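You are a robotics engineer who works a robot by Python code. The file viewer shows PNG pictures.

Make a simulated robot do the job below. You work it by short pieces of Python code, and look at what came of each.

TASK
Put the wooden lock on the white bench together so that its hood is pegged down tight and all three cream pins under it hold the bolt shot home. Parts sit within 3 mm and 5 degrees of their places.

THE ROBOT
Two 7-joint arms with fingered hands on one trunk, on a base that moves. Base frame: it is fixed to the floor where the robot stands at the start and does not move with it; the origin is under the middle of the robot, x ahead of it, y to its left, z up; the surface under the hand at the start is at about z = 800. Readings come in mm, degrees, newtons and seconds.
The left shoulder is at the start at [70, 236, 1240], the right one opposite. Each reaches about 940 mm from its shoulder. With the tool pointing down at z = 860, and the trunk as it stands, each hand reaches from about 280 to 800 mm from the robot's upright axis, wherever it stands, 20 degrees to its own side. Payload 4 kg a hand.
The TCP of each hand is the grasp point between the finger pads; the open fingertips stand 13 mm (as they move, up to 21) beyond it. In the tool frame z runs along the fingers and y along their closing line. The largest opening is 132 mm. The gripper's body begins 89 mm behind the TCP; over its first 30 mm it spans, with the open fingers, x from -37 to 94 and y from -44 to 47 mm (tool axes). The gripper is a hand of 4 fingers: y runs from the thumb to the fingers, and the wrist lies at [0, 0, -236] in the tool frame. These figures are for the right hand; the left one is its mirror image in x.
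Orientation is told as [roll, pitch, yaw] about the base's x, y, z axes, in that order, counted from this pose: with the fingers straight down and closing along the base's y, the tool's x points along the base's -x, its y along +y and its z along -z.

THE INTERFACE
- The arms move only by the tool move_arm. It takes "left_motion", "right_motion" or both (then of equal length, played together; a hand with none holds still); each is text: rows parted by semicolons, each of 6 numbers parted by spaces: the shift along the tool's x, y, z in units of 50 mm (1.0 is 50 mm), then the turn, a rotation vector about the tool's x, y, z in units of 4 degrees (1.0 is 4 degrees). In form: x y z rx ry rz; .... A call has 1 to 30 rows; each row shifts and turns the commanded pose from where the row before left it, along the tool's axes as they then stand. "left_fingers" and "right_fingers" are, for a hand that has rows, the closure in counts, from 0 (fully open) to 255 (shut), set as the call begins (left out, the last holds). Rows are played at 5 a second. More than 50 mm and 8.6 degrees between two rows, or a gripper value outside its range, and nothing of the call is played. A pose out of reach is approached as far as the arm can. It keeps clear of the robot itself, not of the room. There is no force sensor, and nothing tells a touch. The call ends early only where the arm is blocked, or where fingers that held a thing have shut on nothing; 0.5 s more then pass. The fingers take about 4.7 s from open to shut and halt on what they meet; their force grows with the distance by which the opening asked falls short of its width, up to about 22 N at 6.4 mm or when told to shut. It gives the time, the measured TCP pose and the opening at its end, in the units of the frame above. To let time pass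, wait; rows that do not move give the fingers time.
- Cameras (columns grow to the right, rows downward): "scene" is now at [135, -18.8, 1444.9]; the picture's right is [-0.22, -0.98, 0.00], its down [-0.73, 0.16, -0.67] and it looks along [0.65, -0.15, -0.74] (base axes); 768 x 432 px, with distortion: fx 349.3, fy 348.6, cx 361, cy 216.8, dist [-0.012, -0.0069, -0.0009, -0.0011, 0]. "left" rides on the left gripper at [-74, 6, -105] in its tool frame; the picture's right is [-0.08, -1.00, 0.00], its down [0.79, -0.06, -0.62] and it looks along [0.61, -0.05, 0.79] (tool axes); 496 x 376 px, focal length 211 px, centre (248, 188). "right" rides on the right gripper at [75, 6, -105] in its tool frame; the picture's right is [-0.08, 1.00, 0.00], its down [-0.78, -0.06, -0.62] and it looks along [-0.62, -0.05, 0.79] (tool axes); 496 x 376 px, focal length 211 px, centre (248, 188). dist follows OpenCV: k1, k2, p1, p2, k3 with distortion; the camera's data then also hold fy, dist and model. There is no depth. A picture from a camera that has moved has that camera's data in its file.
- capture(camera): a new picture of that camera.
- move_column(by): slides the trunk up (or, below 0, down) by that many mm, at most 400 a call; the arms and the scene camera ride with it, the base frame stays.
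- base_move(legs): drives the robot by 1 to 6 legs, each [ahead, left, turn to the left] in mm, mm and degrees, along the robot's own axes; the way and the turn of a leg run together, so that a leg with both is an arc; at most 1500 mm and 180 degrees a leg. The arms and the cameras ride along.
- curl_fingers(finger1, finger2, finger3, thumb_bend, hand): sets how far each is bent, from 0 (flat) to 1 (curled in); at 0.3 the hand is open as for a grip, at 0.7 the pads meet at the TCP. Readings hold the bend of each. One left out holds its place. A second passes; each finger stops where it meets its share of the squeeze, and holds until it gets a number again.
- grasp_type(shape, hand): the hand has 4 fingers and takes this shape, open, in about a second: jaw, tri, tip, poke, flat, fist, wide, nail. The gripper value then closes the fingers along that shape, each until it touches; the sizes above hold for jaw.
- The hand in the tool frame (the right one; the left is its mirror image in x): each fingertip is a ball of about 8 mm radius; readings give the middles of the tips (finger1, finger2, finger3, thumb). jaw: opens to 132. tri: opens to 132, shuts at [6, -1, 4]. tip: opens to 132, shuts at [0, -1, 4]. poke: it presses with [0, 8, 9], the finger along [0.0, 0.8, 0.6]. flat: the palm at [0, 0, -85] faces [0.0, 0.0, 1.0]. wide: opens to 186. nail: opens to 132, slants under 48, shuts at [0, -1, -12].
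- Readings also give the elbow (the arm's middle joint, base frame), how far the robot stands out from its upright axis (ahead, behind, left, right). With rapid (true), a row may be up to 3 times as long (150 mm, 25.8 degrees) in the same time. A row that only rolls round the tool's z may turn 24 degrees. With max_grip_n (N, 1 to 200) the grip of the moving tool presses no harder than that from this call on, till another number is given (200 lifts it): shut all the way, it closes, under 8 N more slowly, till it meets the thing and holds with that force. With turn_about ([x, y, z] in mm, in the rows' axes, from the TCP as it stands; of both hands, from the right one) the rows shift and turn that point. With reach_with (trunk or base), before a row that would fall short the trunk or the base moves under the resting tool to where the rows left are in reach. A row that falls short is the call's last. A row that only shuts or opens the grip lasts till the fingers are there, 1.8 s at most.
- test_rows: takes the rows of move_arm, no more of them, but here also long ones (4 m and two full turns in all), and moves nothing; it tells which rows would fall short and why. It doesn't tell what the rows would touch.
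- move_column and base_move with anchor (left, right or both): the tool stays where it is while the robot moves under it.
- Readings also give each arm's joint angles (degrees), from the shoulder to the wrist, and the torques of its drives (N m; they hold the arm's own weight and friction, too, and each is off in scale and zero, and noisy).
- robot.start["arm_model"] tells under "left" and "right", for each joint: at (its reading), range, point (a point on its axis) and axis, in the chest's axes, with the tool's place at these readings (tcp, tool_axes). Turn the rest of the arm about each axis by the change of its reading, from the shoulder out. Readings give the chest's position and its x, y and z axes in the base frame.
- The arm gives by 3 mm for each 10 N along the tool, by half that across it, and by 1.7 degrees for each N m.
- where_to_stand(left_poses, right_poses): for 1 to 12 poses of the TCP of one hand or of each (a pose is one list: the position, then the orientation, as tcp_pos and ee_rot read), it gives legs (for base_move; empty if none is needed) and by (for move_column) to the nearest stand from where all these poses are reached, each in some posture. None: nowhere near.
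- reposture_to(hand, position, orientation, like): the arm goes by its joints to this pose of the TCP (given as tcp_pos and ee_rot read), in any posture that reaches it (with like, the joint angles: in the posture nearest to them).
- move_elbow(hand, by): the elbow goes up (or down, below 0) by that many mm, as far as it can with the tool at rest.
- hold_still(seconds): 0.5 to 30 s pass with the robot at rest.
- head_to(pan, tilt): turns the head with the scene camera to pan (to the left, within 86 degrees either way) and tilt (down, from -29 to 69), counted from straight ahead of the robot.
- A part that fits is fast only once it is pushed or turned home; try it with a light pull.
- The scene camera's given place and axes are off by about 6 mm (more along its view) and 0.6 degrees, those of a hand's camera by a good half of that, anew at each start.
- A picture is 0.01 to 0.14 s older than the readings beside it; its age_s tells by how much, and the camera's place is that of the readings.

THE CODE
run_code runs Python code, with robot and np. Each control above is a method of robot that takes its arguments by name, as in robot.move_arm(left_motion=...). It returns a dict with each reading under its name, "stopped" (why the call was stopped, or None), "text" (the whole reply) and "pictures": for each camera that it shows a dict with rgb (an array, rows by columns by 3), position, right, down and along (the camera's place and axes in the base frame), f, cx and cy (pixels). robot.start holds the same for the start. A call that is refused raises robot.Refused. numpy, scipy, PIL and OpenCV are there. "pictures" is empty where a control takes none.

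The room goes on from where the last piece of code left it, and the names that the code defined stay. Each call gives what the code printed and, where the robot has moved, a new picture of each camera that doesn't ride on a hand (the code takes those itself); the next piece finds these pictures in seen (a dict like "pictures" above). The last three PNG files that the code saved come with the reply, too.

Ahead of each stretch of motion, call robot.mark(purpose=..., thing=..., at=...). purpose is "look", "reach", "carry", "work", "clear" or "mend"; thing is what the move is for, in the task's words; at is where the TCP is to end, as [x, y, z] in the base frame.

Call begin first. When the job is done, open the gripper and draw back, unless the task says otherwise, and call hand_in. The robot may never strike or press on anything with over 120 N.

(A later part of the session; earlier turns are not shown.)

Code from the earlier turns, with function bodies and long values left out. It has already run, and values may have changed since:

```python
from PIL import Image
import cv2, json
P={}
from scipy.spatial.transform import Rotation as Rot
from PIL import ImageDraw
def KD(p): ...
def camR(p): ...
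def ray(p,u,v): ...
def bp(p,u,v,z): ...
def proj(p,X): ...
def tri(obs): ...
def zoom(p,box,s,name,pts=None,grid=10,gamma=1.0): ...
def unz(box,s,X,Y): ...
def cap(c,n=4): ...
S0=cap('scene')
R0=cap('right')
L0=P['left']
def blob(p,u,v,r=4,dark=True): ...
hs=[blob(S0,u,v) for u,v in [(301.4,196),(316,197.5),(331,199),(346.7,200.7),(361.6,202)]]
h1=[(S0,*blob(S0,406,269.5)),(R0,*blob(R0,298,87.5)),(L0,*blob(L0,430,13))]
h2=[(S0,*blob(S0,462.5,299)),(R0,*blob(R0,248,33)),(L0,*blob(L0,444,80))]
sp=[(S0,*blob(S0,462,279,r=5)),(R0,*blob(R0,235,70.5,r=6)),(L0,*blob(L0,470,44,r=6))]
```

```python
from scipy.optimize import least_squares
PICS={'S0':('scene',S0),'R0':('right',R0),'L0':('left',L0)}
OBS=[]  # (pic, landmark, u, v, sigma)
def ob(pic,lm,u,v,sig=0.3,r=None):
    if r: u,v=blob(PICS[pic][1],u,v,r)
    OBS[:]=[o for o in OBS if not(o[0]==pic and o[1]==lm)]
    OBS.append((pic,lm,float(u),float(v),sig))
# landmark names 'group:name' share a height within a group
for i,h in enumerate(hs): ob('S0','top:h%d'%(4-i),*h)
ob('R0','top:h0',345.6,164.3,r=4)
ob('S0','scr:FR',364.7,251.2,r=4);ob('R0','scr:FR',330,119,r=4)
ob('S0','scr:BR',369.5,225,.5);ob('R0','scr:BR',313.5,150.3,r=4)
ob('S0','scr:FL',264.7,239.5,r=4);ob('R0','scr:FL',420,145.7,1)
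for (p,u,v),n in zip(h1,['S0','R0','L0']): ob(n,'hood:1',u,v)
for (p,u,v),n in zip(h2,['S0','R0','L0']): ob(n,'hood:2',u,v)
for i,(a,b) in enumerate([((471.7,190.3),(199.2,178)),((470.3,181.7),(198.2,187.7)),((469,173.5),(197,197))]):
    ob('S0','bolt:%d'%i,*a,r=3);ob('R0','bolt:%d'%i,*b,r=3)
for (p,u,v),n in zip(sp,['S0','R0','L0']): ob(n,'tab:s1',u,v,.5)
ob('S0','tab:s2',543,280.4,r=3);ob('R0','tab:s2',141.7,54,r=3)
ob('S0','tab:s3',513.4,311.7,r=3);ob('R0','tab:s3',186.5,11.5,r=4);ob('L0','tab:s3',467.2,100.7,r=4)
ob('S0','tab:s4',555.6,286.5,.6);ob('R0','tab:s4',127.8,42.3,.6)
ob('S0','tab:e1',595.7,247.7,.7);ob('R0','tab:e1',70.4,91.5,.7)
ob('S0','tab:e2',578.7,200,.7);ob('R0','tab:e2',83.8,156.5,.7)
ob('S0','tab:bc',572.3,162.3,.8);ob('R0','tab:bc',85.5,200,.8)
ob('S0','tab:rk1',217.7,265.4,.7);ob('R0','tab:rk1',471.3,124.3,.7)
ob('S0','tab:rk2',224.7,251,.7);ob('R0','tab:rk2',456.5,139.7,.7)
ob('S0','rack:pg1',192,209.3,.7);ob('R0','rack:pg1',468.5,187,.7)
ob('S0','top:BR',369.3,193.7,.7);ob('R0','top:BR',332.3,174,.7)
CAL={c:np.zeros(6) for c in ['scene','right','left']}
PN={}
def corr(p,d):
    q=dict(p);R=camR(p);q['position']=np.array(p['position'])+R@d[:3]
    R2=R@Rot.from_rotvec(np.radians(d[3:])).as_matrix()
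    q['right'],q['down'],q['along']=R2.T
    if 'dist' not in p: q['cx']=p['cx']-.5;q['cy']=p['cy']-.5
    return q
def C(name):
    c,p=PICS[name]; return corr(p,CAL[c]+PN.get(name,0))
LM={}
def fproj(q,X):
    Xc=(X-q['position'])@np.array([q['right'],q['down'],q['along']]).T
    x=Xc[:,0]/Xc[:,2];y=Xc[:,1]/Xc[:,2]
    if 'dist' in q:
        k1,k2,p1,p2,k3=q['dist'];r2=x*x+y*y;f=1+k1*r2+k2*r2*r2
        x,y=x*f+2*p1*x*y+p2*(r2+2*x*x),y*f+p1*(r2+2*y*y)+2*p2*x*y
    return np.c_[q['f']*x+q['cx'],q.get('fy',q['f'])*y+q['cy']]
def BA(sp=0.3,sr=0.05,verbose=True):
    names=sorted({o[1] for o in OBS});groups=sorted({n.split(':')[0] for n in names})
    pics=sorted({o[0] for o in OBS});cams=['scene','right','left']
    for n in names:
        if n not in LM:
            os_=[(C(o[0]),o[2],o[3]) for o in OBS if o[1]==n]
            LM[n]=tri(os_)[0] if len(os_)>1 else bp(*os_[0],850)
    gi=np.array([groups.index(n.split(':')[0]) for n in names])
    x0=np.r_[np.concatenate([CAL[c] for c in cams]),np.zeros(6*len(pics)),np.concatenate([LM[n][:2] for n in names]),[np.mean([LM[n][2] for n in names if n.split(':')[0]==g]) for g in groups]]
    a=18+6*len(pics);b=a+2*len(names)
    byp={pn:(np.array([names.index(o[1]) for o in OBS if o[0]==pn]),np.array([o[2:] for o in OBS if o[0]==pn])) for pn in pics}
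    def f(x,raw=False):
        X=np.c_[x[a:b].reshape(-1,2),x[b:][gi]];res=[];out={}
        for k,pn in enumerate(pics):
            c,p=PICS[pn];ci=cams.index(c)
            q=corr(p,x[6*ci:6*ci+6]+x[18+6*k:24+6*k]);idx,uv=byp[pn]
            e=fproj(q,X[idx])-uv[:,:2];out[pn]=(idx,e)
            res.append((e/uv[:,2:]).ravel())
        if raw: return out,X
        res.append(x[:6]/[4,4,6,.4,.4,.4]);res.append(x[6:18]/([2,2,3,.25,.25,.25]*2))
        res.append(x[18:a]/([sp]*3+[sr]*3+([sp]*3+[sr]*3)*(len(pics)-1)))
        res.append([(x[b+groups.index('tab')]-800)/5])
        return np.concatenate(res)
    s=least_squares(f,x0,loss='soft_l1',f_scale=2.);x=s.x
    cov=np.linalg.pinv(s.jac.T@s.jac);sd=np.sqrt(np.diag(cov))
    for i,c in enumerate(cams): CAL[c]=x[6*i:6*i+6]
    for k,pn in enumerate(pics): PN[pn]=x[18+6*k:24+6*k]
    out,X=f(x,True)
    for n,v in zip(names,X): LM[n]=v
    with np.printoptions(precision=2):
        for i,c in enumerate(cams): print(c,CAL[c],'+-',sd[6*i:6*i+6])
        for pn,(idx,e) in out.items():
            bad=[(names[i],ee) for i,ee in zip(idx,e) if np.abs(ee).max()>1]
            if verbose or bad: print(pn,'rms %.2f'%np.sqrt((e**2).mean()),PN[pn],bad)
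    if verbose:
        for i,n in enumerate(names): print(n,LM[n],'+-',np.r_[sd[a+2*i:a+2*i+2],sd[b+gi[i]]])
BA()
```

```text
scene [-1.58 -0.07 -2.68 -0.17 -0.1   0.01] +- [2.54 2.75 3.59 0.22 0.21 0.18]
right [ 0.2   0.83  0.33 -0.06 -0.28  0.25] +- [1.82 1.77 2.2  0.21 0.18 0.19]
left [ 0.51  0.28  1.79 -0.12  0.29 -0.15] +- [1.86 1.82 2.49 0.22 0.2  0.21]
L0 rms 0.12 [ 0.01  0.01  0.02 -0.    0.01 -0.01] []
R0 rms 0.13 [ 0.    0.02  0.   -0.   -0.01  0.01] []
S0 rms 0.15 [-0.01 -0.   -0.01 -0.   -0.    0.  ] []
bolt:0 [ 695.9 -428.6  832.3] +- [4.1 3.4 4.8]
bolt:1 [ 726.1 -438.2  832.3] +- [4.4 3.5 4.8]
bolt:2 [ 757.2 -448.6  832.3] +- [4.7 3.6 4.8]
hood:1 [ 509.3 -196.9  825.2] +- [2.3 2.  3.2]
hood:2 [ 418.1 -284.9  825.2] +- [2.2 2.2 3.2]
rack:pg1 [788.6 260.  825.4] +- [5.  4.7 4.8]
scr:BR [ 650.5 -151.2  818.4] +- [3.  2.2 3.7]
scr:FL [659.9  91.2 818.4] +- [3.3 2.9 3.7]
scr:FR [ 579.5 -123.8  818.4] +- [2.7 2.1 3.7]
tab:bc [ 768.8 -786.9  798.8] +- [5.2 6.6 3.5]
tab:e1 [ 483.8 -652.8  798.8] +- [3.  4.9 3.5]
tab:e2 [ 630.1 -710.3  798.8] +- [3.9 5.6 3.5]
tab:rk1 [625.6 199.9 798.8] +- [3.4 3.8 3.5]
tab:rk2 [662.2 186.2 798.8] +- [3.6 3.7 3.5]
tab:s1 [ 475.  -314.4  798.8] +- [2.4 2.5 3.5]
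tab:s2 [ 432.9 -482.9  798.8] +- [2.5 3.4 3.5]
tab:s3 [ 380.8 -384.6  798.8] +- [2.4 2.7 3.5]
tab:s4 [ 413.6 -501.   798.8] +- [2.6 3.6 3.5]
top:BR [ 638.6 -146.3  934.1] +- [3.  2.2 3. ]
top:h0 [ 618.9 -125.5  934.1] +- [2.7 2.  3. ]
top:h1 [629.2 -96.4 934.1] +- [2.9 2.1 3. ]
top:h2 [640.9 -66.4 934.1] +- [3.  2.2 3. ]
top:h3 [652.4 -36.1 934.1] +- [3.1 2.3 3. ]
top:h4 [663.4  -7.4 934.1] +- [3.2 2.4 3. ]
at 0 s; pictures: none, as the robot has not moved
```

```python
s=C('S0');r=C('R0')
U=LM['top:h4']-LM['top:h0'];print('len',np.linalg.norm(U));U/=np.linalg.norm(U);print('lock heading',np.degrees(np.arctan2(U[1],U[0])))
V=np.array([-U[1],U[0],0]);Z=np.array([0,0,1.]);O=LM['top:h2'].copy()
def lk(X): d=np.array(X)-O; return np.array([d@U,d@V,X[2]])
def onplane(p,u,v,P0,n):
    o,d=ray(p,u,v); return o+d*((P0-o)@n)/(d@n)
for uv in [(369.3,193.7),(299,187),(292.3,204.5),(367,212),(289,192),(268.8,190.3)]: print('top',lk(bp(s,*uv,934)))
for uv in [(332.3,140.8),(337,148),(331,158.3),(326,151)]: print('chan',lk(onplane(r,*uv,LM['top:BR'],U)))
B=LM['bolt:0']-LM['bolt:2'];B/=np.linalg.norm(B);print('bolt heading',np.degrees(np.arctan2(B[1],B[0])));BV=np.array([-B[1],B[0],0])
def bk(X): d=np.array(X)-LM['bolt:1']; return np.array([d@B,d@BV,X[2]])
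for uv in [(198,144),(209.3,144.5),(190,208),(200.5,209)]: print('boltR',bk(bp(r,*uv,832)))
for uv in [(481.5,216),(471,218),(473,163.5)]: print('boltS',bk(bp(s,*uv,832)))
for z in [850,860,870]:
    print('knob',z,[bk(bp(r,*uv,z)) for uv in [(189,215),(200,215.5),(187.3,224.5),(198,226)]],bk(bp(s,475,156,z)))
for uv in [(169.5,245.5),(188.3,247.5),(208,250.3),(203.6,203.8),(223,206)]: print('base',bp(s,*uv,825.5))
for a,b in [((169.5,245.5),(161.5,233.7)),((188.3,247.5),(180,234)),((208,250.3),(202.7,240.5)),((203.6,203.8),(199,194)),((223,206),(219,196.5))]:
    X=bp(s,*a,825.5);n=X-s['position'];n[2]=0;print('top',onplane(s,*b,X,n))
print('wall',bp(s,300,141,799),bp(s,500,156,799),'front',bp(s,84,309,799),bp(s,646,389,799))
zoom(R0,(170,130,230,240),10,'a.png');zoom(R0,(300,105,370,190),12,'b.png',gamma=.7)
```

```text
len 126.25415496410248
lock heading 69.32238457791432
top [-75.5 -27.1 934. ]
top [ 75.3 -26.3 934. ]
top [ 75.5  25.9 934. ]
top [-77.5  25.1 934. ]
top [ 92.2  -8.5 934. ]
top [135.9  -7.5 934. ]
chan [-75.6  12.8 871.9]
chan [-75.6  12.  900.9]
chan [-75.6 -10.6 901.6]
chan [-75.6 -11.6 870.3]
bolt heading 161.98791426886888
boltR [123.4  11.7 832. ]
boltR [127.8 -12.7 832. ]
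boltR [-77.2  16.6 832. ]
boltR [-74.4 -12.1 832. ]
boltS [118.9  13.4 832. ]
boltS [127.7 -12.2 832. ]
boltS [-75.3  16.  832. ]
knob 850 [array([-86.2,  14.9, 850. ]), array([-81.3, -14.5, 850. ]), array([-126. ,   17.3,  850. ]), array([-125.5,  -12.9,  850. ])] [-85.4  18.4 850. ]
knob 860 [array([-75.4,  13.4, 860. ]), array([-70.7, -15.3, 860. ]), array([-114.3,   15.8,  860. ]), array([-113.8,  -13.7,  860. ])] [-72.4  14.4 860. ]
knob 870 [array([-64.6,  11.9, 870. ]), array([-60. , -16.1, 870. ]), array([-102.5,   14.2,  870. ]), array([-102. ,  -14.5,  870. ])] [-59.3  10.5 870. ]
base [683.7 298.5 825.5]
base [668.8 256.8 825.5]
base [651.3 213.5 825.5]
base [801.4 233.6 825.5]
base [783.1 186.3 825.5]
top [683.7 298.5 867.3]
top [668.8 256.7 873.1]
top [651.4 213.2 860.5]
top [801.5 233.3 859.3]
top [783.2 186.2 858.4]
wall [1044.9  -26.3  799. ] [ 842.7 -594.2  799. ] front [574.6 461.4 799. ] [ 193.7 -540.2  799. ]
at 0 s; pictures: a.png, b.png
```

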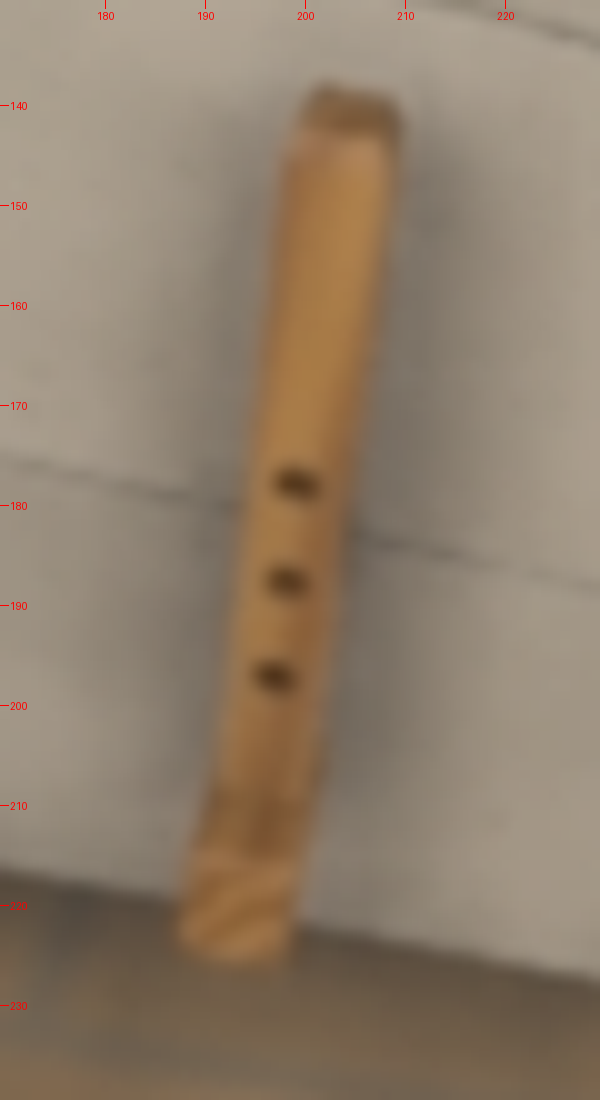

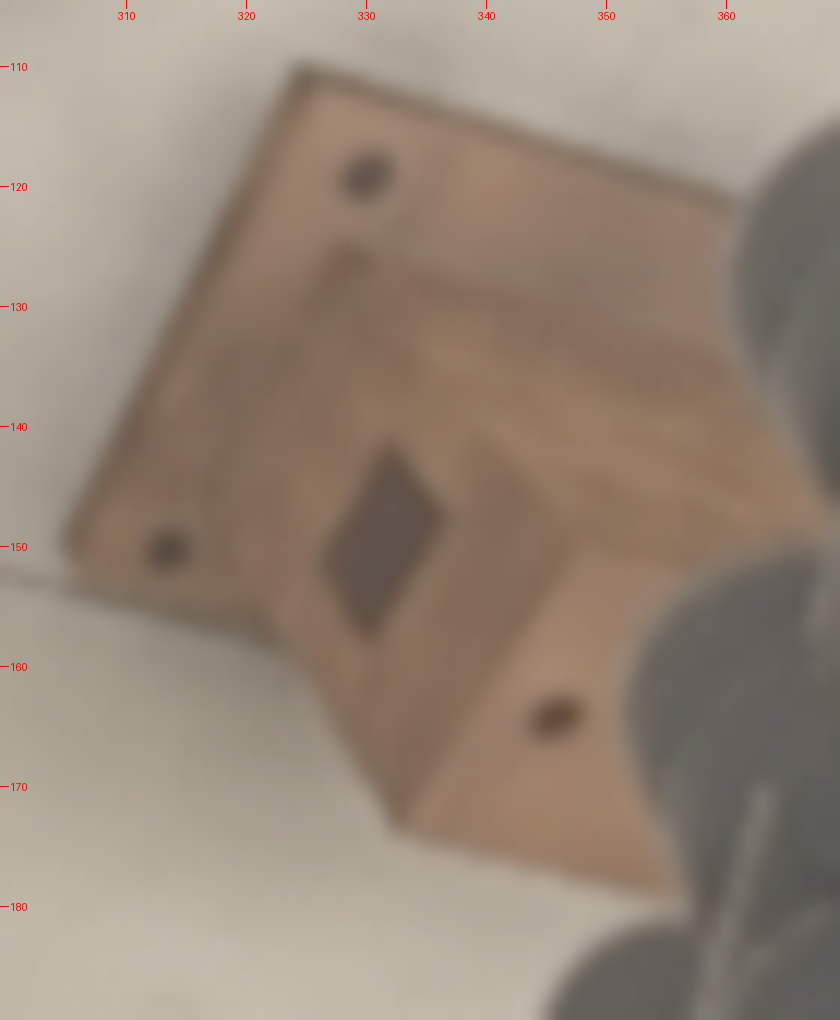

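```python
R00=np.diag([-1.,1,-1])
def Rm(rpy): return Rot.from_euler('xyz',rpy,degrees=True).as_matrix()@R00
def rpy(R): return Rot.from_matrix(R@R00.T).as_euler('xyz',degrees=True)
def Ry(y): return Rm([0,0,y])
def LK(u,v,z): X=O+u*U+v*V; X[2]=z; return X
def BK(u,v,z): X=LM['bolt:1']+u*B+v*BV; X[2]=z; return X
AM=robot.start['arm_model']
def fk(h,q):
    m=AM[h];R=np.eye(3);t=np.zeros(3);pts=[]
    for i in range(7):
        a=np.array(m['axis'][i]);p=np.array(m['point'][i]);pts.append(R@p+t)
        Ri=cv2.Rodrigues(a/np.linalg.norm(a)*np.radians(q[i]-m['at'][i]))[0]
        t=t+R@(p-Ri@p);R=R@Ri
    return R@np.array(m['tcp'])+t,R@np.array(m['tool_axes']).T,pts
def ik(h,X,R,st,q0):
    Rb=Rot.from_euler('z',st[2],degrees=True).as_matrix()
    Xc=Rb.T@(X-[st[0],st[1],st[3]])-[3,0,0];Rc=Rb.T@R
    rg=np.array(AM[h]['range']);mid=rg.mean(1);hw=(rg[:,1]-rg[:,0])/2
    def f(q):
        p,Rq,_=fk(h,q);return np.r_[p-Xc,300*Rot.from_matrix(Rq@Rc.T).as_rotvec(),1.0*((q-mid)/hw)**3]
    s=least_squares(f,np.clip(q0,rg[:,0]+.1,rg[:,1]-.1),bounds=(rg[:,0],rg[:,1]),max_nfev=60)
    return s.x,np.linalg.norm(s.fun[:6]),Rb@fk(h,s.x)[2][3]+[st[0],st[1],st[3]]
RP=[(BK(35,0,900),162),(BK(-70,0,818),162),(LK(-290,0,889),69.3),(LK(-110,0,889),69.3),(np.array([463.7,-241,815]),44),(LK(0,0,990),69.3)]
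for yl in [69.3,-110.7]:
  LP=[(np.array([683.7,298.5,860]),yl),(LK(32,0,1000),yl),(LK(-63,0,1020),yl),(np.array([801.5,233.3,855]),yl)]
  print(robot.where_to_stand(left_poses=[[*map(float,p),0,0,y] for p,y in LP],right_poses=[[*map(float,p),0,0,y] for p,y in RP])['text'])
for st in [(200,-20,-20,1200),(200,-40,-10,1200)]:
    print(st)
    q=AM['right']['at']
    for p,y in RP:
        q0=np.array(q);q0[6]=58-y;q,e,el=ik('right',p,Ry(y),st,q0);print(' R',q,round(e,1),el)
    for yl in [69.3,-110.7]:
        q=np.array(AM['left']['at']);q[6]=0 if yl>0 else -160
        for p,y in LP:
            q,e,el=ik('left',p,Ry(yl),st,q);print(' L',yl,q,round(e,1),el)
```

```text
legs: [[300.0, 0.0, 0.0]]
by: 100.0
legs: [[300.0, 0.0, 0.0]]
by: 100.0
(200, -20, -20, 1200)
 R [ -66.   147.    53.8   91.7  -63.3   18.6 -124.6] 26.4 [ 393.2 -518.9 1308.7]
 R [ -66.   147.    40.3   87.7  -41.7   17.3 -125.1] 112.7 [ 391.5 -522.8 1302.6]
 R [-57.2 145.9  48.1 125.6 -57.2  10.   -5. ] 0.0 [ 369.8 -518.4 1346.6]
 R [-66.  147.   65.2 126.6 -56.9   7.7   3.5] 97.7 [ 393.5 -516.2 1314.3]
 R [-66.  147.   47.6 139.7 -50.8  -7.   32.3] 43.2 [ 392.6 -520.6 1305.8]
 R [-66.  147.   81.3 125.8 -60.7  15.2   9.6] 158.5 [ 392.2 -513.5 1322.5]
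 L 69.3 [ 139.7   88.7 -147.   120.9  -84.    -2.7  -59.2] 11.1 [ 495.8  492.6 1202.4]
 L 69.3 [ 131.5   31.1 -119.1  123.5  -65.9   26.    -1.9] 0.0 [ 624.8  242.9 1395.8]
 L 69.3 [ 131.9   16.7 -114.4  116.   -62.2   31.2    7.6] 0.0 [ 614.   157.9 1418.9]
 L 69.3 [ 109.1   67.4 -121.3  100.   -75.5    4.8  -59.5] 0.0 [ 594.5  418.1 1236.8]
 L -110.7 [ 121.2   49.4 -147.   144.   -76.1  -19.6 -172. ] 161.3 [ 634.   342.3 1302. ]
 L -110.7 [ 152.1   13.7 -147.   126.   -31.    31.9 -172. ] 6.8 [ 536.9  178.5 1490.3]
 L -110.7 [ 136.    14.9 -119.4  116.6  -55.9   33.  -170.7] 0.0 [ 597.9  153.8 1437. ]
 L -110.7 [ 123.4   38.1 -147.   131.7  -66.7  -14.2 -172. ] 186.4 [ 647.6  282.3 1335.4]
(200, -40, -10, 1200)
 R [ -56.4  143.9   37.7   98.3  -56.    22.2 -115.6] 0.0 [ 444.2 -513.6 1342.2]
 R [ -66.   147.    33.    83.1  -42.6   22.4 -120.5] 51.5 [ 474.8 -504.5 1299.7]
 R [-50.  137.7  39.3 134.6 -55.7   6.8   1.9] 0.0 [ 405.  -537.2 1356.5]
 R [-66.  147.   64.1 127.2 -60.8   7.7  13.1] 58.9 [ 476.8 -495.3 1313.8]
 R [-66.  147.   44.3 144.  -51.4 -11.3  44.4] 24.4 [ 476.3 -500.6 1304.4]
 R [-66.  147.   81.3 124.2 -66.   16.4  16.7] 119.3 [ 475.  -492.6 1322.5]
 L 69.3 [ 110.1   75.2 -118.9  115.4  -79.5    0.6  -61.8] 0.0 [ 475.1  485.1 1225.8]
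 L 69.3 [ 129.6   21.6 -117.4  116.9  -63.3   27.8   -7.8] 0.0 [ 585.2  235.4 1402.5]
 L 69.3 [ 131.     8.3 -112.4  110.2  -60.7   32.9    1.6] 0.0 [ 575.8  155.6 1420.3]
 L 69.3 [ 107.2   51.4 -122.9   91.6  -70.6   10.2  -61.9] 0.0 [ 578.4  392.2 1254.8]
 L -110.7 [ 122.9   35.9 -147.   144.   -68.9  -20.  -172. ] 173.4 [ 593.8  323.1 1337.3]
 L -110.7 [ 152.5    1.7 -147.   120.4  -20.4   35.  -172. ] 11.9 [ 485.2  143.  1497.3]
 L -110.7 [ 141.9    3.3 -125.   112.   -42.    37.7 -172. ] 0.0 [ 530.1  135.7 1464. ]
 L -110.7 [ 123.4   22.8 -147.   125.4  -57.9   -9.6 -172. ] 199.1 [ 609.4  248.3 1359.2]
at 0 s; pictures: scene
```

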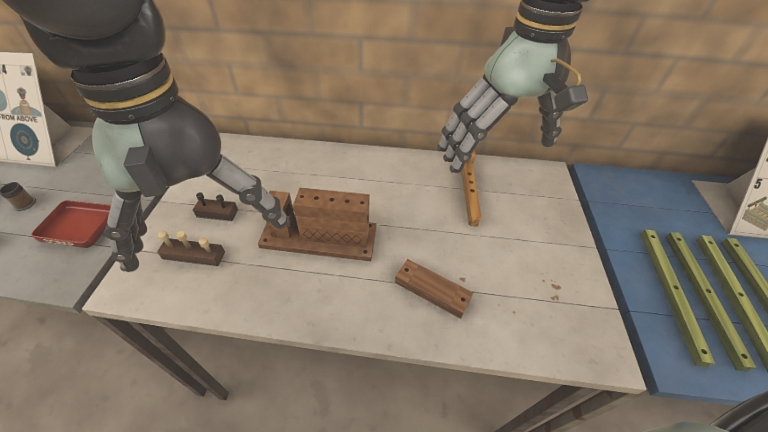

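```python
def marg(h,q):
    rg=np.array(AM[h]['range']);return round(float(np.min(np.r_[q-rg[:,0],rg[:,1]-q])),1)
yl=69.3
LP=[(np.array([651.4,213.2,855]),yl),(np.array([683.7,298.5,860]),yl),(np.array([683.7,298.5,1000]),yl),(LK(32,0,1000),yl),(LK(-63,0,1020),yl),(np.array([801.5,233.3,855]),yl)]
for st in [(200,-40,-12,1240),(220,-40,-15,1240),(220,-40,-15,1300)]:
    print(st)
    for p,y in RP:
        best=min([ik('right',p,Ry(y),st,np.array([100,50,-110,110,-60,10,q7])) for q7 in (-100,30)],key=lambda t:t[1])
        q,e,el=best;print(' R',q,round(e,1),el,marg('right',q))
    q=np.array([110,50,-110,110,-60,10,-30])
    for p,y in LP:
        q,e,el=ik('left',p,Ry(yl),st,q);print(' L',q,round(e,1),el,marg('left',q))
```

```text
(200, -40, -12, 1240)
 R [ 108.1   39.2 -124.3   92.7  -66.8   13.  -122.1] 0.0 [ 445.5 -535.9 1313.3] 17.2
 R [  92.1   21.9 -126.    52.1  -62.2   22.5 -138.9] 0.0 [ 519.  -456.3 1235.5] 21.0
 R [ 108.9   47.1 -122.   130.   -68.2   -1.2   -2.2] 0.0 [ 408.9 -566.  1308.6] 14.0
 R [ 107.9   14.4 -118.3  115.1  -61.5    6.3   16.6] 0.0 [ 527.5 -410.5 1332.9] 22.5
 R [  94.5   29.4 -123.3  136.6  -64.7  -18.9   45.7] 0.0 [ 494.1 -493.8 1249.2] 7.4
 R [ 120.8   -1.1 -113.3  101.6  -60.4   25.7   21.8] 0.0 [ 520.5 -311.8 1408.3] 21.9
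 L [  99.7   69.1 -116.7  124.5  -73.5   -6.9  -45.1] 0.0 [ 526.4  453.4 1252. ] 10.5
 L [  95.8   78.7 -109.5  114.2  -77.    -4.5  -63.9] 0.0 [ 479.2  484.2 1239.8] 7.0
 L [ 149.7   72.3 -147.   119.1  -84.    14.1  -59.6] 2.8 [ 463.8  478.2 1332.6] 0.0
 L [ 124.5   23.9 -118.4  119.1  -63.4   21.3   -6.4] 0.0 [ 610.7  232.2 1415.1] 20.6
 L [ 126.1   10.  -113.8  112.8  -60.7   26.6    3.4] 0.0 [ 601.7  149.  1435.3] 23.3
 L [  99.9   55.1 -118.6   90.9  -69.6    5.4  -63.3] 0.0 [ 585.6  394.6 1263.9] 14.4
(220, -40, -15, 1240)
 R [ 108.2   37.  -124.    94.6  -66.2   12.8 -121.1] 0.0 [ 448.4 -539.4 1316.3] 17.8
 R [  92.6   20.6 -125.2   55.3  -62.2   20.9 -137.9] 0.0 [ 521.1 -465.4 1238.6] 21.8
 R [ 108.8   44.4 -121.8  131.5  -67.5   -1.6   -1.3] 0.0 [ 414.2 -567.  1312. ] 12.5
 R [ 108.    11.5 -117.5  116.6  -61.1    5.8   17.9] 0.0 [ 534.1 -411.  1334.9] 22.9
 R [  94.6   25.9 -123.8  137.7  -64.3  -19.7   47. ] 0.0 [ 503.1 -492.  1250.4] 6.3
 R [ 121.2   -3.5 -111.5  103.2  -60.    25.3   23.1] 0.0 [ 526.5 -313.3 1410.4] 19.5
 L [  95.4   76.6 -112.   130.2  -76.4   -9.6  -43.5] 0.0 [ 536.7  462.3 1239.1] 7.6
 L [ 76.7  86.7 -89.4 119.7 -79.5  -6.8 -63.3] 0.0 [ 482.6  491.2 1228.9] 4.5
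 L [ -2.4 124.3  -8.6 127.4 -59.9  20.4 -54.8] 0.0 [ 457.4  440.6 1430.8] 16.6
 L [-66.  147.   76.1 125.1 -77.2  16.1  -4.1] 6.3 [ 661.8  255.4 1359.5] 0.0
 L [-66.  147.   81.5 127.7 -71.9  17.2   1.9] 67.5 [ 660.8  255.2 1362.3] 0.0
 L [-55.7 131.4  21.1 102.1 -45.5  13.7 -50.4] 0.0 [ 616.4  360.  1351. ] 10.3
(220, -40, -15, 1300)
 R [  98.7   37.  -120.7   90.7  -64.6    6.8 -123.7] 0.0 [ 457.5 -540.7 1330.1] 19.4
 R [  84.6   17.4 -124.    46.3  -59.3   19.7 -141.1] 0.0 [ 527.4 -447.6 1252.1] 23.0
 R [  96.9   44.2 -119.9  126.3  -66.5  -10.3   -5.7] 0.0 [ 424.2 -568.6 1318. ] 17.5
 R [  98.3   11.  -118.6  111.9  -61.9   -1.9   14. ] 0.0 [ 546.  -411.2 1336.8] 22.1
 R [  82.    28.  -122.5  129.6  -64.9  -27.7   38.3] 0.0 [ 490.2 -500.3 1240.7] 14.4
 R [ 112.5   -4.6 -113.3  101.7  -61.    17.3   21.8] 0.0 [ 549.1 -312.5 1421.7] 18.4
 L [  77.6   74.6 -103.9  124.2  -70.1  -16.9  -48.7] 0.0 [ 543.   456.1 1267. ] 13.9
 L [ 65.1  83.9 -88.2 114.8 -70.2 -11.7 -66.8] 0.0 [ 493.9  485.1 1272.6] 13.8
 L [-11.5 119.6  -8.2 126.4 -56.4  11.7 -54.9] 0.0 [ 485.1  448.2 1458.8] 17.6
 L [-66.  147.   64.4 126.3 -66.3   9.   -4.8] 18.0 [ 663.6  256.8 1413.5] 0.0
 L [-66.  147.   71.  128.9 -63.2  10.6   0.6] 76.4 [ 662.6  255.8 1416.9] 0.0
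 L [-65.2 134.1  20.6  97.7 -38.   11.1 -49.5] 0.0 [ 638.3  342.5 1379.2] 0.8
at 0 s; pictures: none, as the robot has not moved
```

```python
for st in [(190,0,0,1240),(190,-40,0,1240)]:
    print(st)
    for p,y in RP:
        best=min([ik('right',p,Ry(y),st,np.array([100,50,-110,110,-60,10,q7])) for q7 in (-100,30)],key=lambda t:t[1])
        q,e,el=best;print(' R',q,round(e,1),el,marg('right',q))
    q=np.array([110,50,-110,110,-60,10,-30])
    for p,y in LP:
        q,e,el=ik('left',p,Ry(yl),st,q);print(' L',q,round(e,1),el,marg('left',q))
zoom(S0,(60,290,400,432),4,'a.png',grid=20);zoom(S0,(400,290,768,432),4,'b.png',grid=20)
print([m for m in dir(robot) if not m.startswith('_')])
```

```text
(190, 0, 0, 1240)
 R [ 110.4   62.1 -124.    96.8  -73.3    7.6 -129. ] 0.0 [ 436.2 -529.6 1289.6] 10.7
 R [  93.    44.5 -122.6   60.4  -64.    16.5 -142.9] 0.0 [ 523.1 -459.4 1238.5] 20.0
 R [ 107.3   74.3 -118.6  134.6  -78.3   -4.8  -10.6] 0.0 [ 375.8 -561.8 1262.7] 5.7
 R [ 108.4   36.6 -121.1  125.3  -65.5    1.2   15.6] 0.0 [ 541.1 -420.1 1319.4] 18.5
 R [  89.9   55.8 -121.9  143.2  -69.6  -24.9   38.8] 0.0 [ 473.6 -507.2 1224.5] 0.8
 R [ 122.3   18.8 -117.9  114.8  -62.3   21.1   24.3] 0.0 [ 549.  -320.5 1409.8] 21.7
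 L [ 102.    41.1 -120.2  113.8  -66.1   -0.3  -40.5] 0.0 [ 533.1  443.8 1283.5] 17.9
 L [ 102.2   50.4 -120.   105.9  -68.4    2.1  -56.8] 0.0 [ 496.4  486.3 1276.9] 15.6
 L [ 127.8   48.  -129.2  110.9  -72.7   19.4  -53.4] 0.0 [ 465.8  478.2 1378.5] 11.3
 L [ 121.8    2.6 -115.3  100.8  -60.8   27.1  -12.6] 0.0 [ 558.8  223.3 1413.4] 23.2
 L [ 124.3  -10.  -111.1   92.8  -60.5   32.6   -5.7] 0.0 [ 540.5  147.  1421.8] 13.0
 L [  98.3   28.3 -120.4   76.3  -66.    13.3  -61.8] 0.0 [ 573.9  376.8 1271.6] 18.0
(190, -40, 0, 1240)
 R [ 110.3   58.8 -124.   100.7  -72.2    7.4 -122.1] 0.0 [ 451.8 -558.5 1295.2] 11.8
 R [  93.2   43.4 -121.    65.6  -64.4   13.8 -137.4] 0.0 [ 527.4 -494.2 1240.6] 19.6
 R [ 109.2   66.1 -121.9  137.   -74.7   -4.8   -1.2] 0.0 [ 417.6 -581.6 1280. ] 7.0
 R [ 108.3   29.3 -120.3  123.4  -63.9    2.3   21.1] 0.0 [ 561.2 -421.2 1325.9] 20.1
 R [  92.2   43.6 -124.4  142.9  -67.3  -24.4   49.8] 0.0 [ 526.1 -495.8 1234.2] 1.1
 R [ 121.7   12.6 -116.6  110.9  -61.3   22.5   27.4] 0.0 [ 556.6 -323.4 1411.2] 22.7
 L [ 101.8   47.3 -120.   113.7  -67.4   -0.9  -46.7] 0.0 [ 509.3  433.1 1277.8] 16.6
 L [ 102.    55.2 -119.5  104.   -69.5    2.1  -63.3] 0.0 [ 475.1  465.9 1271.6] 14.5
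 L [ 129.    52.4 -131.   108.8  -74.9   18.8  -60.2] 0.0 [ 448.   457.  1369.9] 9.1
 L [ 122.4    8.6 -116.4  106.   -61.1   25.4  -14.4] 0.0 [ 556.6  220.4 1416. ] 22.9
 L [ 124.8   -3.7 -111.7   99.9  -60.1   30.4   -5.8] 0.0 [ 545.4  144.7 1428.5] 19.3
 L [  98.2   32.4 -120.3   75.8  -66.5   13.   -66.5] 0.0 [ 563.   359.5 1269.5] 17.5
['Refused', 'start']
at 0 s; pictures: a.png, b.png
```

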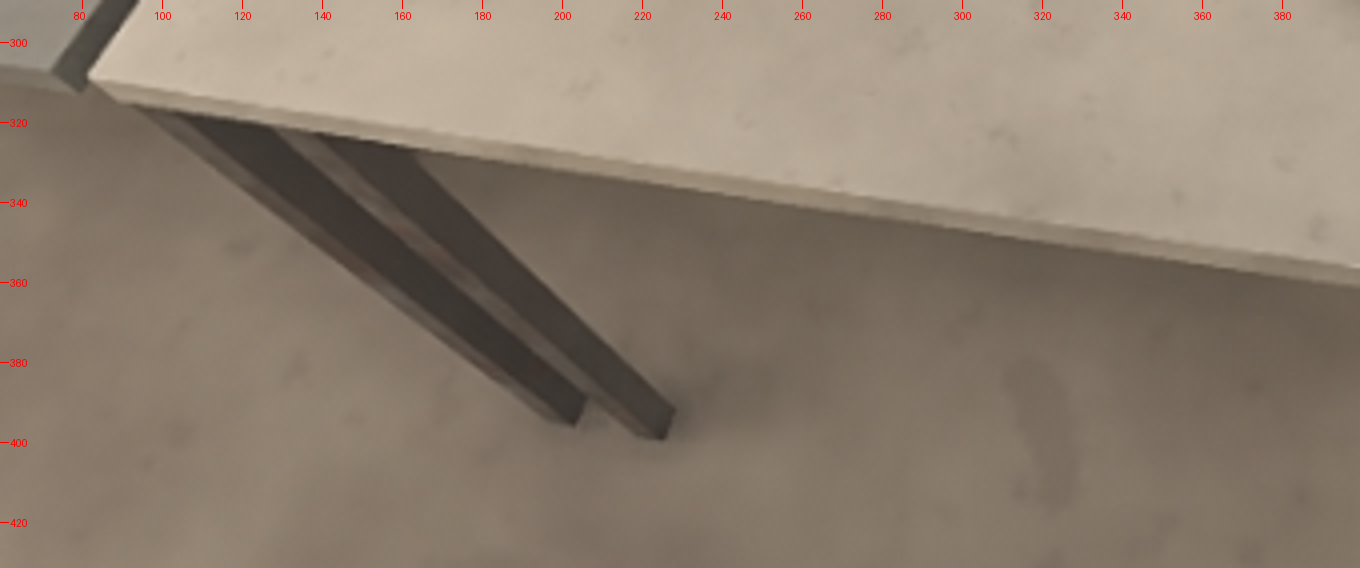

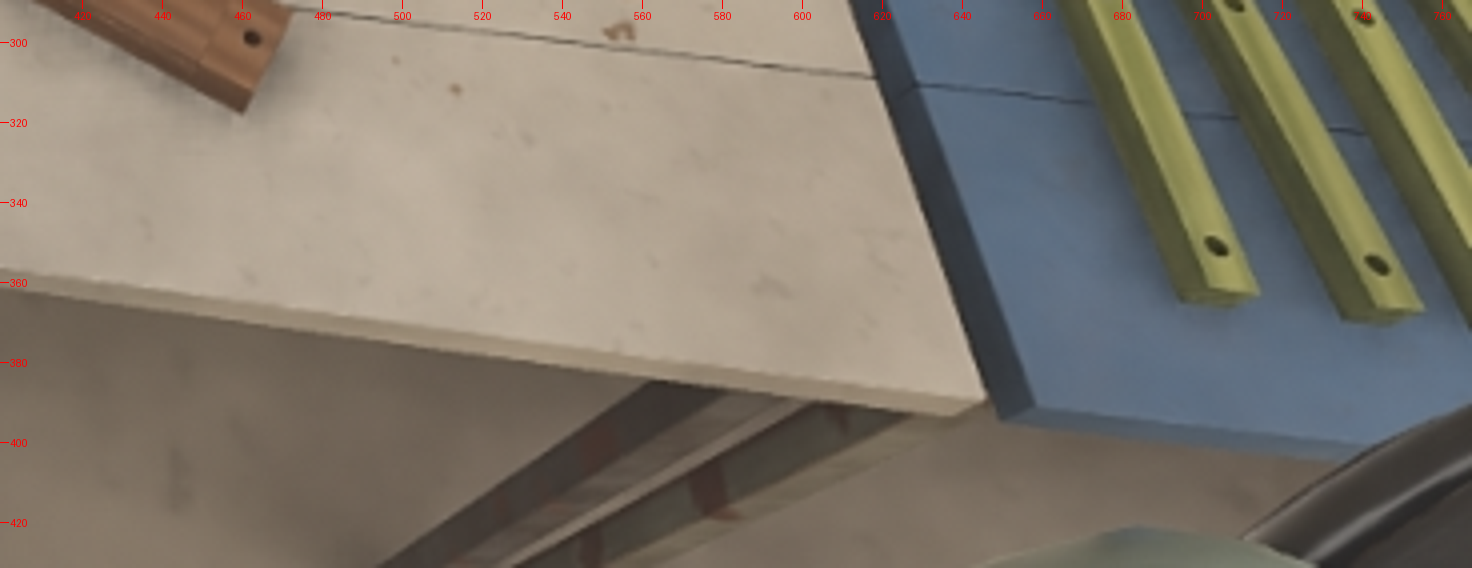

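```python
st=(165,-30,-7,1240);ok=True
for p,y in RP:
    q,e,el=min([ik('right',p,Ry(y),st,np.array([100,50,-110,110,-60,10,q7])) for q7 in (-100,30)],key=lambda t:t[1]);print(' R',q,round(e,1),marg('right',q));ok&=e<1 and marg('right',q)>4
q=np.array([110,50,-110,110,-60,10,-30])
for p,y in LP:
    q,e,el=ik('left',p,Ry(yl),st,q);print(' L',q,round(e,1),marg('left',q));ok&=e<1
if ok:
    robot.mark(purpose='reach',thing='bolt',at=[605,-378,1151])
    r=robot.base_move(legs=[[166,-20,-7]]);print(r['text'])
```

```text
R [ 107.8   43.2 -125.    87.9  -68.    13.8 -125.7] 0.0 16.0
 R [  90.9   23.3 -129.4   43.6  -61.6   27.9 -141.8] 0.0 17.6
 R [ 109.    53.3 -122.1  126.8  -70.    -0.6   -6.2] 0.0 14.0
 R [ 107.6   20.9 -119.6  112.9  -62.6    6.7   13. ] 0.0 21.4
 R [  93.9   38.  -122.   134.7  -65.8  -17.8   41. ] 0.0 9.3
 R [ 120.2    4.4 -116.6   99.9  -61.2   25.9   18.7] 0.0 22.8
 L [ 101.5   55.2 -119.4  114.1  -69.3   -1.8  -46.9] 0.0 14.7
 L [ 101.6   63.3 -118.1  104.4  -71.7    0.8  -63.8] 0.0 12.3
 L [ 132.1   60.1 -133.2  109.   -78.8   16.9  -60.9] 0.0 5.2
 L [ 122.5   15.  -119.   106.5  -62.3   24.8  -14.3] 0.0 21.7
 L [ 124.4    2.3 -114.9  100.4  -60.8   29.9   -5.5] 0.0 23.2
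 L [  98.3   40.2 -119.9   76.5  -67.6   11.8  -66.8] 0.0 16.4
time_s: 2.2
left_tcp_pos: [577.0, 11.2, 1163.9]
left_ee_rot: [0.1, 0.2, -6.9]
left_finger_gap: 131.7
left_shape: jaw
left_bend: [0.3, 0.3, 0.3, 0.3]
left_fingertips: [[-22.5, 73.1, 5.0], [-0.3, 73.4, 5.2], [22.6, 74.2, 4.6], [1.1, -75.2, 4.6]]
left_joint angles: [134.7, 27.9, -97.0, 118.2, -83.7, 41.4, -89.8]
left_joint torques: [22.56, 0.46, 6.78, -4.01, 0.18, 0.08, 0.03]
left_elbow: [514.4, 298.1, 1464.3]
right_tcp_pos: [607.1, -377.9, 1150.9]
right_ee_rot: [0.2, 0.2, -6.9]
right_finger_gap: 132.0
right_shape: jaw
right_bend: [0.3, 0.3, 0.3, 0.3]
right_fingertips: [[23.7, 73.9, 5.1], [0.7, 74.5, 5.5], [-22.7, 73.8, 4.8], [0.3, -74.7, 3.5]]
right_joint angles: [-20.1, 146.4, 30.0, 110.9, -63.0, 45.8, 58.2]
right_joint torques: [13.19, 6.11, 6.88, -5.28, -0.05, -0.11, -0.23]
right_elbow: [313.5, -464.7, 1513.0]
trunk travel left (down, up): [-719.0, 221.0]
robot x, y, heading: [167.6, -32.7, -7.1]
stands out: [533.0, 288.0, 435.0, 497.0]
chest position: [172.2, -32.2, 1240.0]
chest axes: [[0.9927, -0.1207, -0.0035], [0.1207, 0.9927, 0.0006], [0.0034, -0.001, 1.0]]
head pan, tilt: [-12.6, 47.9]
at 2 s; pictures: scene
```

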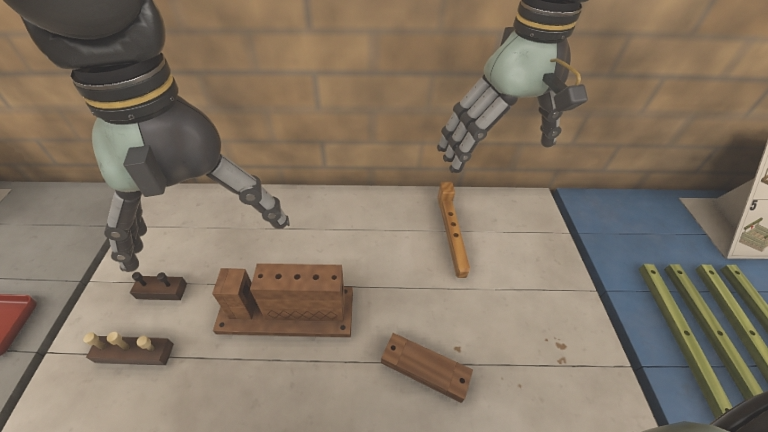

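```python
READ={}
def snap(name,c,n=4):
    rs=[robot.capture(camera=c) for i in range(n)]
    p=dict(rs[-1]['pictures'][c]); p['rgb']=np.round(np.mean([q['pictures'][c]['rgb'].astype(float) for q in rs],0)).astype(np.uint8)
    PICS[name]=(c,p);READ[name]=last
    return C(name)
last=r
S1=snap('S1','scene',2);R1=snap('R1','right');L1=snap('L1','left')
print(robot.capture(camera='left').keys())
for n in ['R1','L1']:
    h=PICS[n][0];p=PICS[n][1];R=Rm(last[h+'_ee_rot']);print(n,R.T@(p['position']-last[h+'_tcp_pos']),p['position'])
def pts(q,names=None):
    X=np.array([LM[n] for n in (names or LM)]);ok=(X-q['position'])@q['along']>10
    return proj(q,X[ok])
zoom(S1,(70,250,370,380),6,'a.png',pts(S1))
zoom(R1,(0,0,496,376),3,'b.png',pts(R1),grid=20);zoom(L1,(0,0,496,376),3,'c.png',pts(L1),grid=20)
```

```text
dict_keys(['stopped', 'text', 'taken', 'pictures'])
R1 [  74.     8.3 -105.8] [ 535.  -361.2 1257. ]
L1 [ -75.5    5.7 -104.6] [ 653.     7.6 1268.2]
at 2 s; pictures: a.png, b.png, c.png
```

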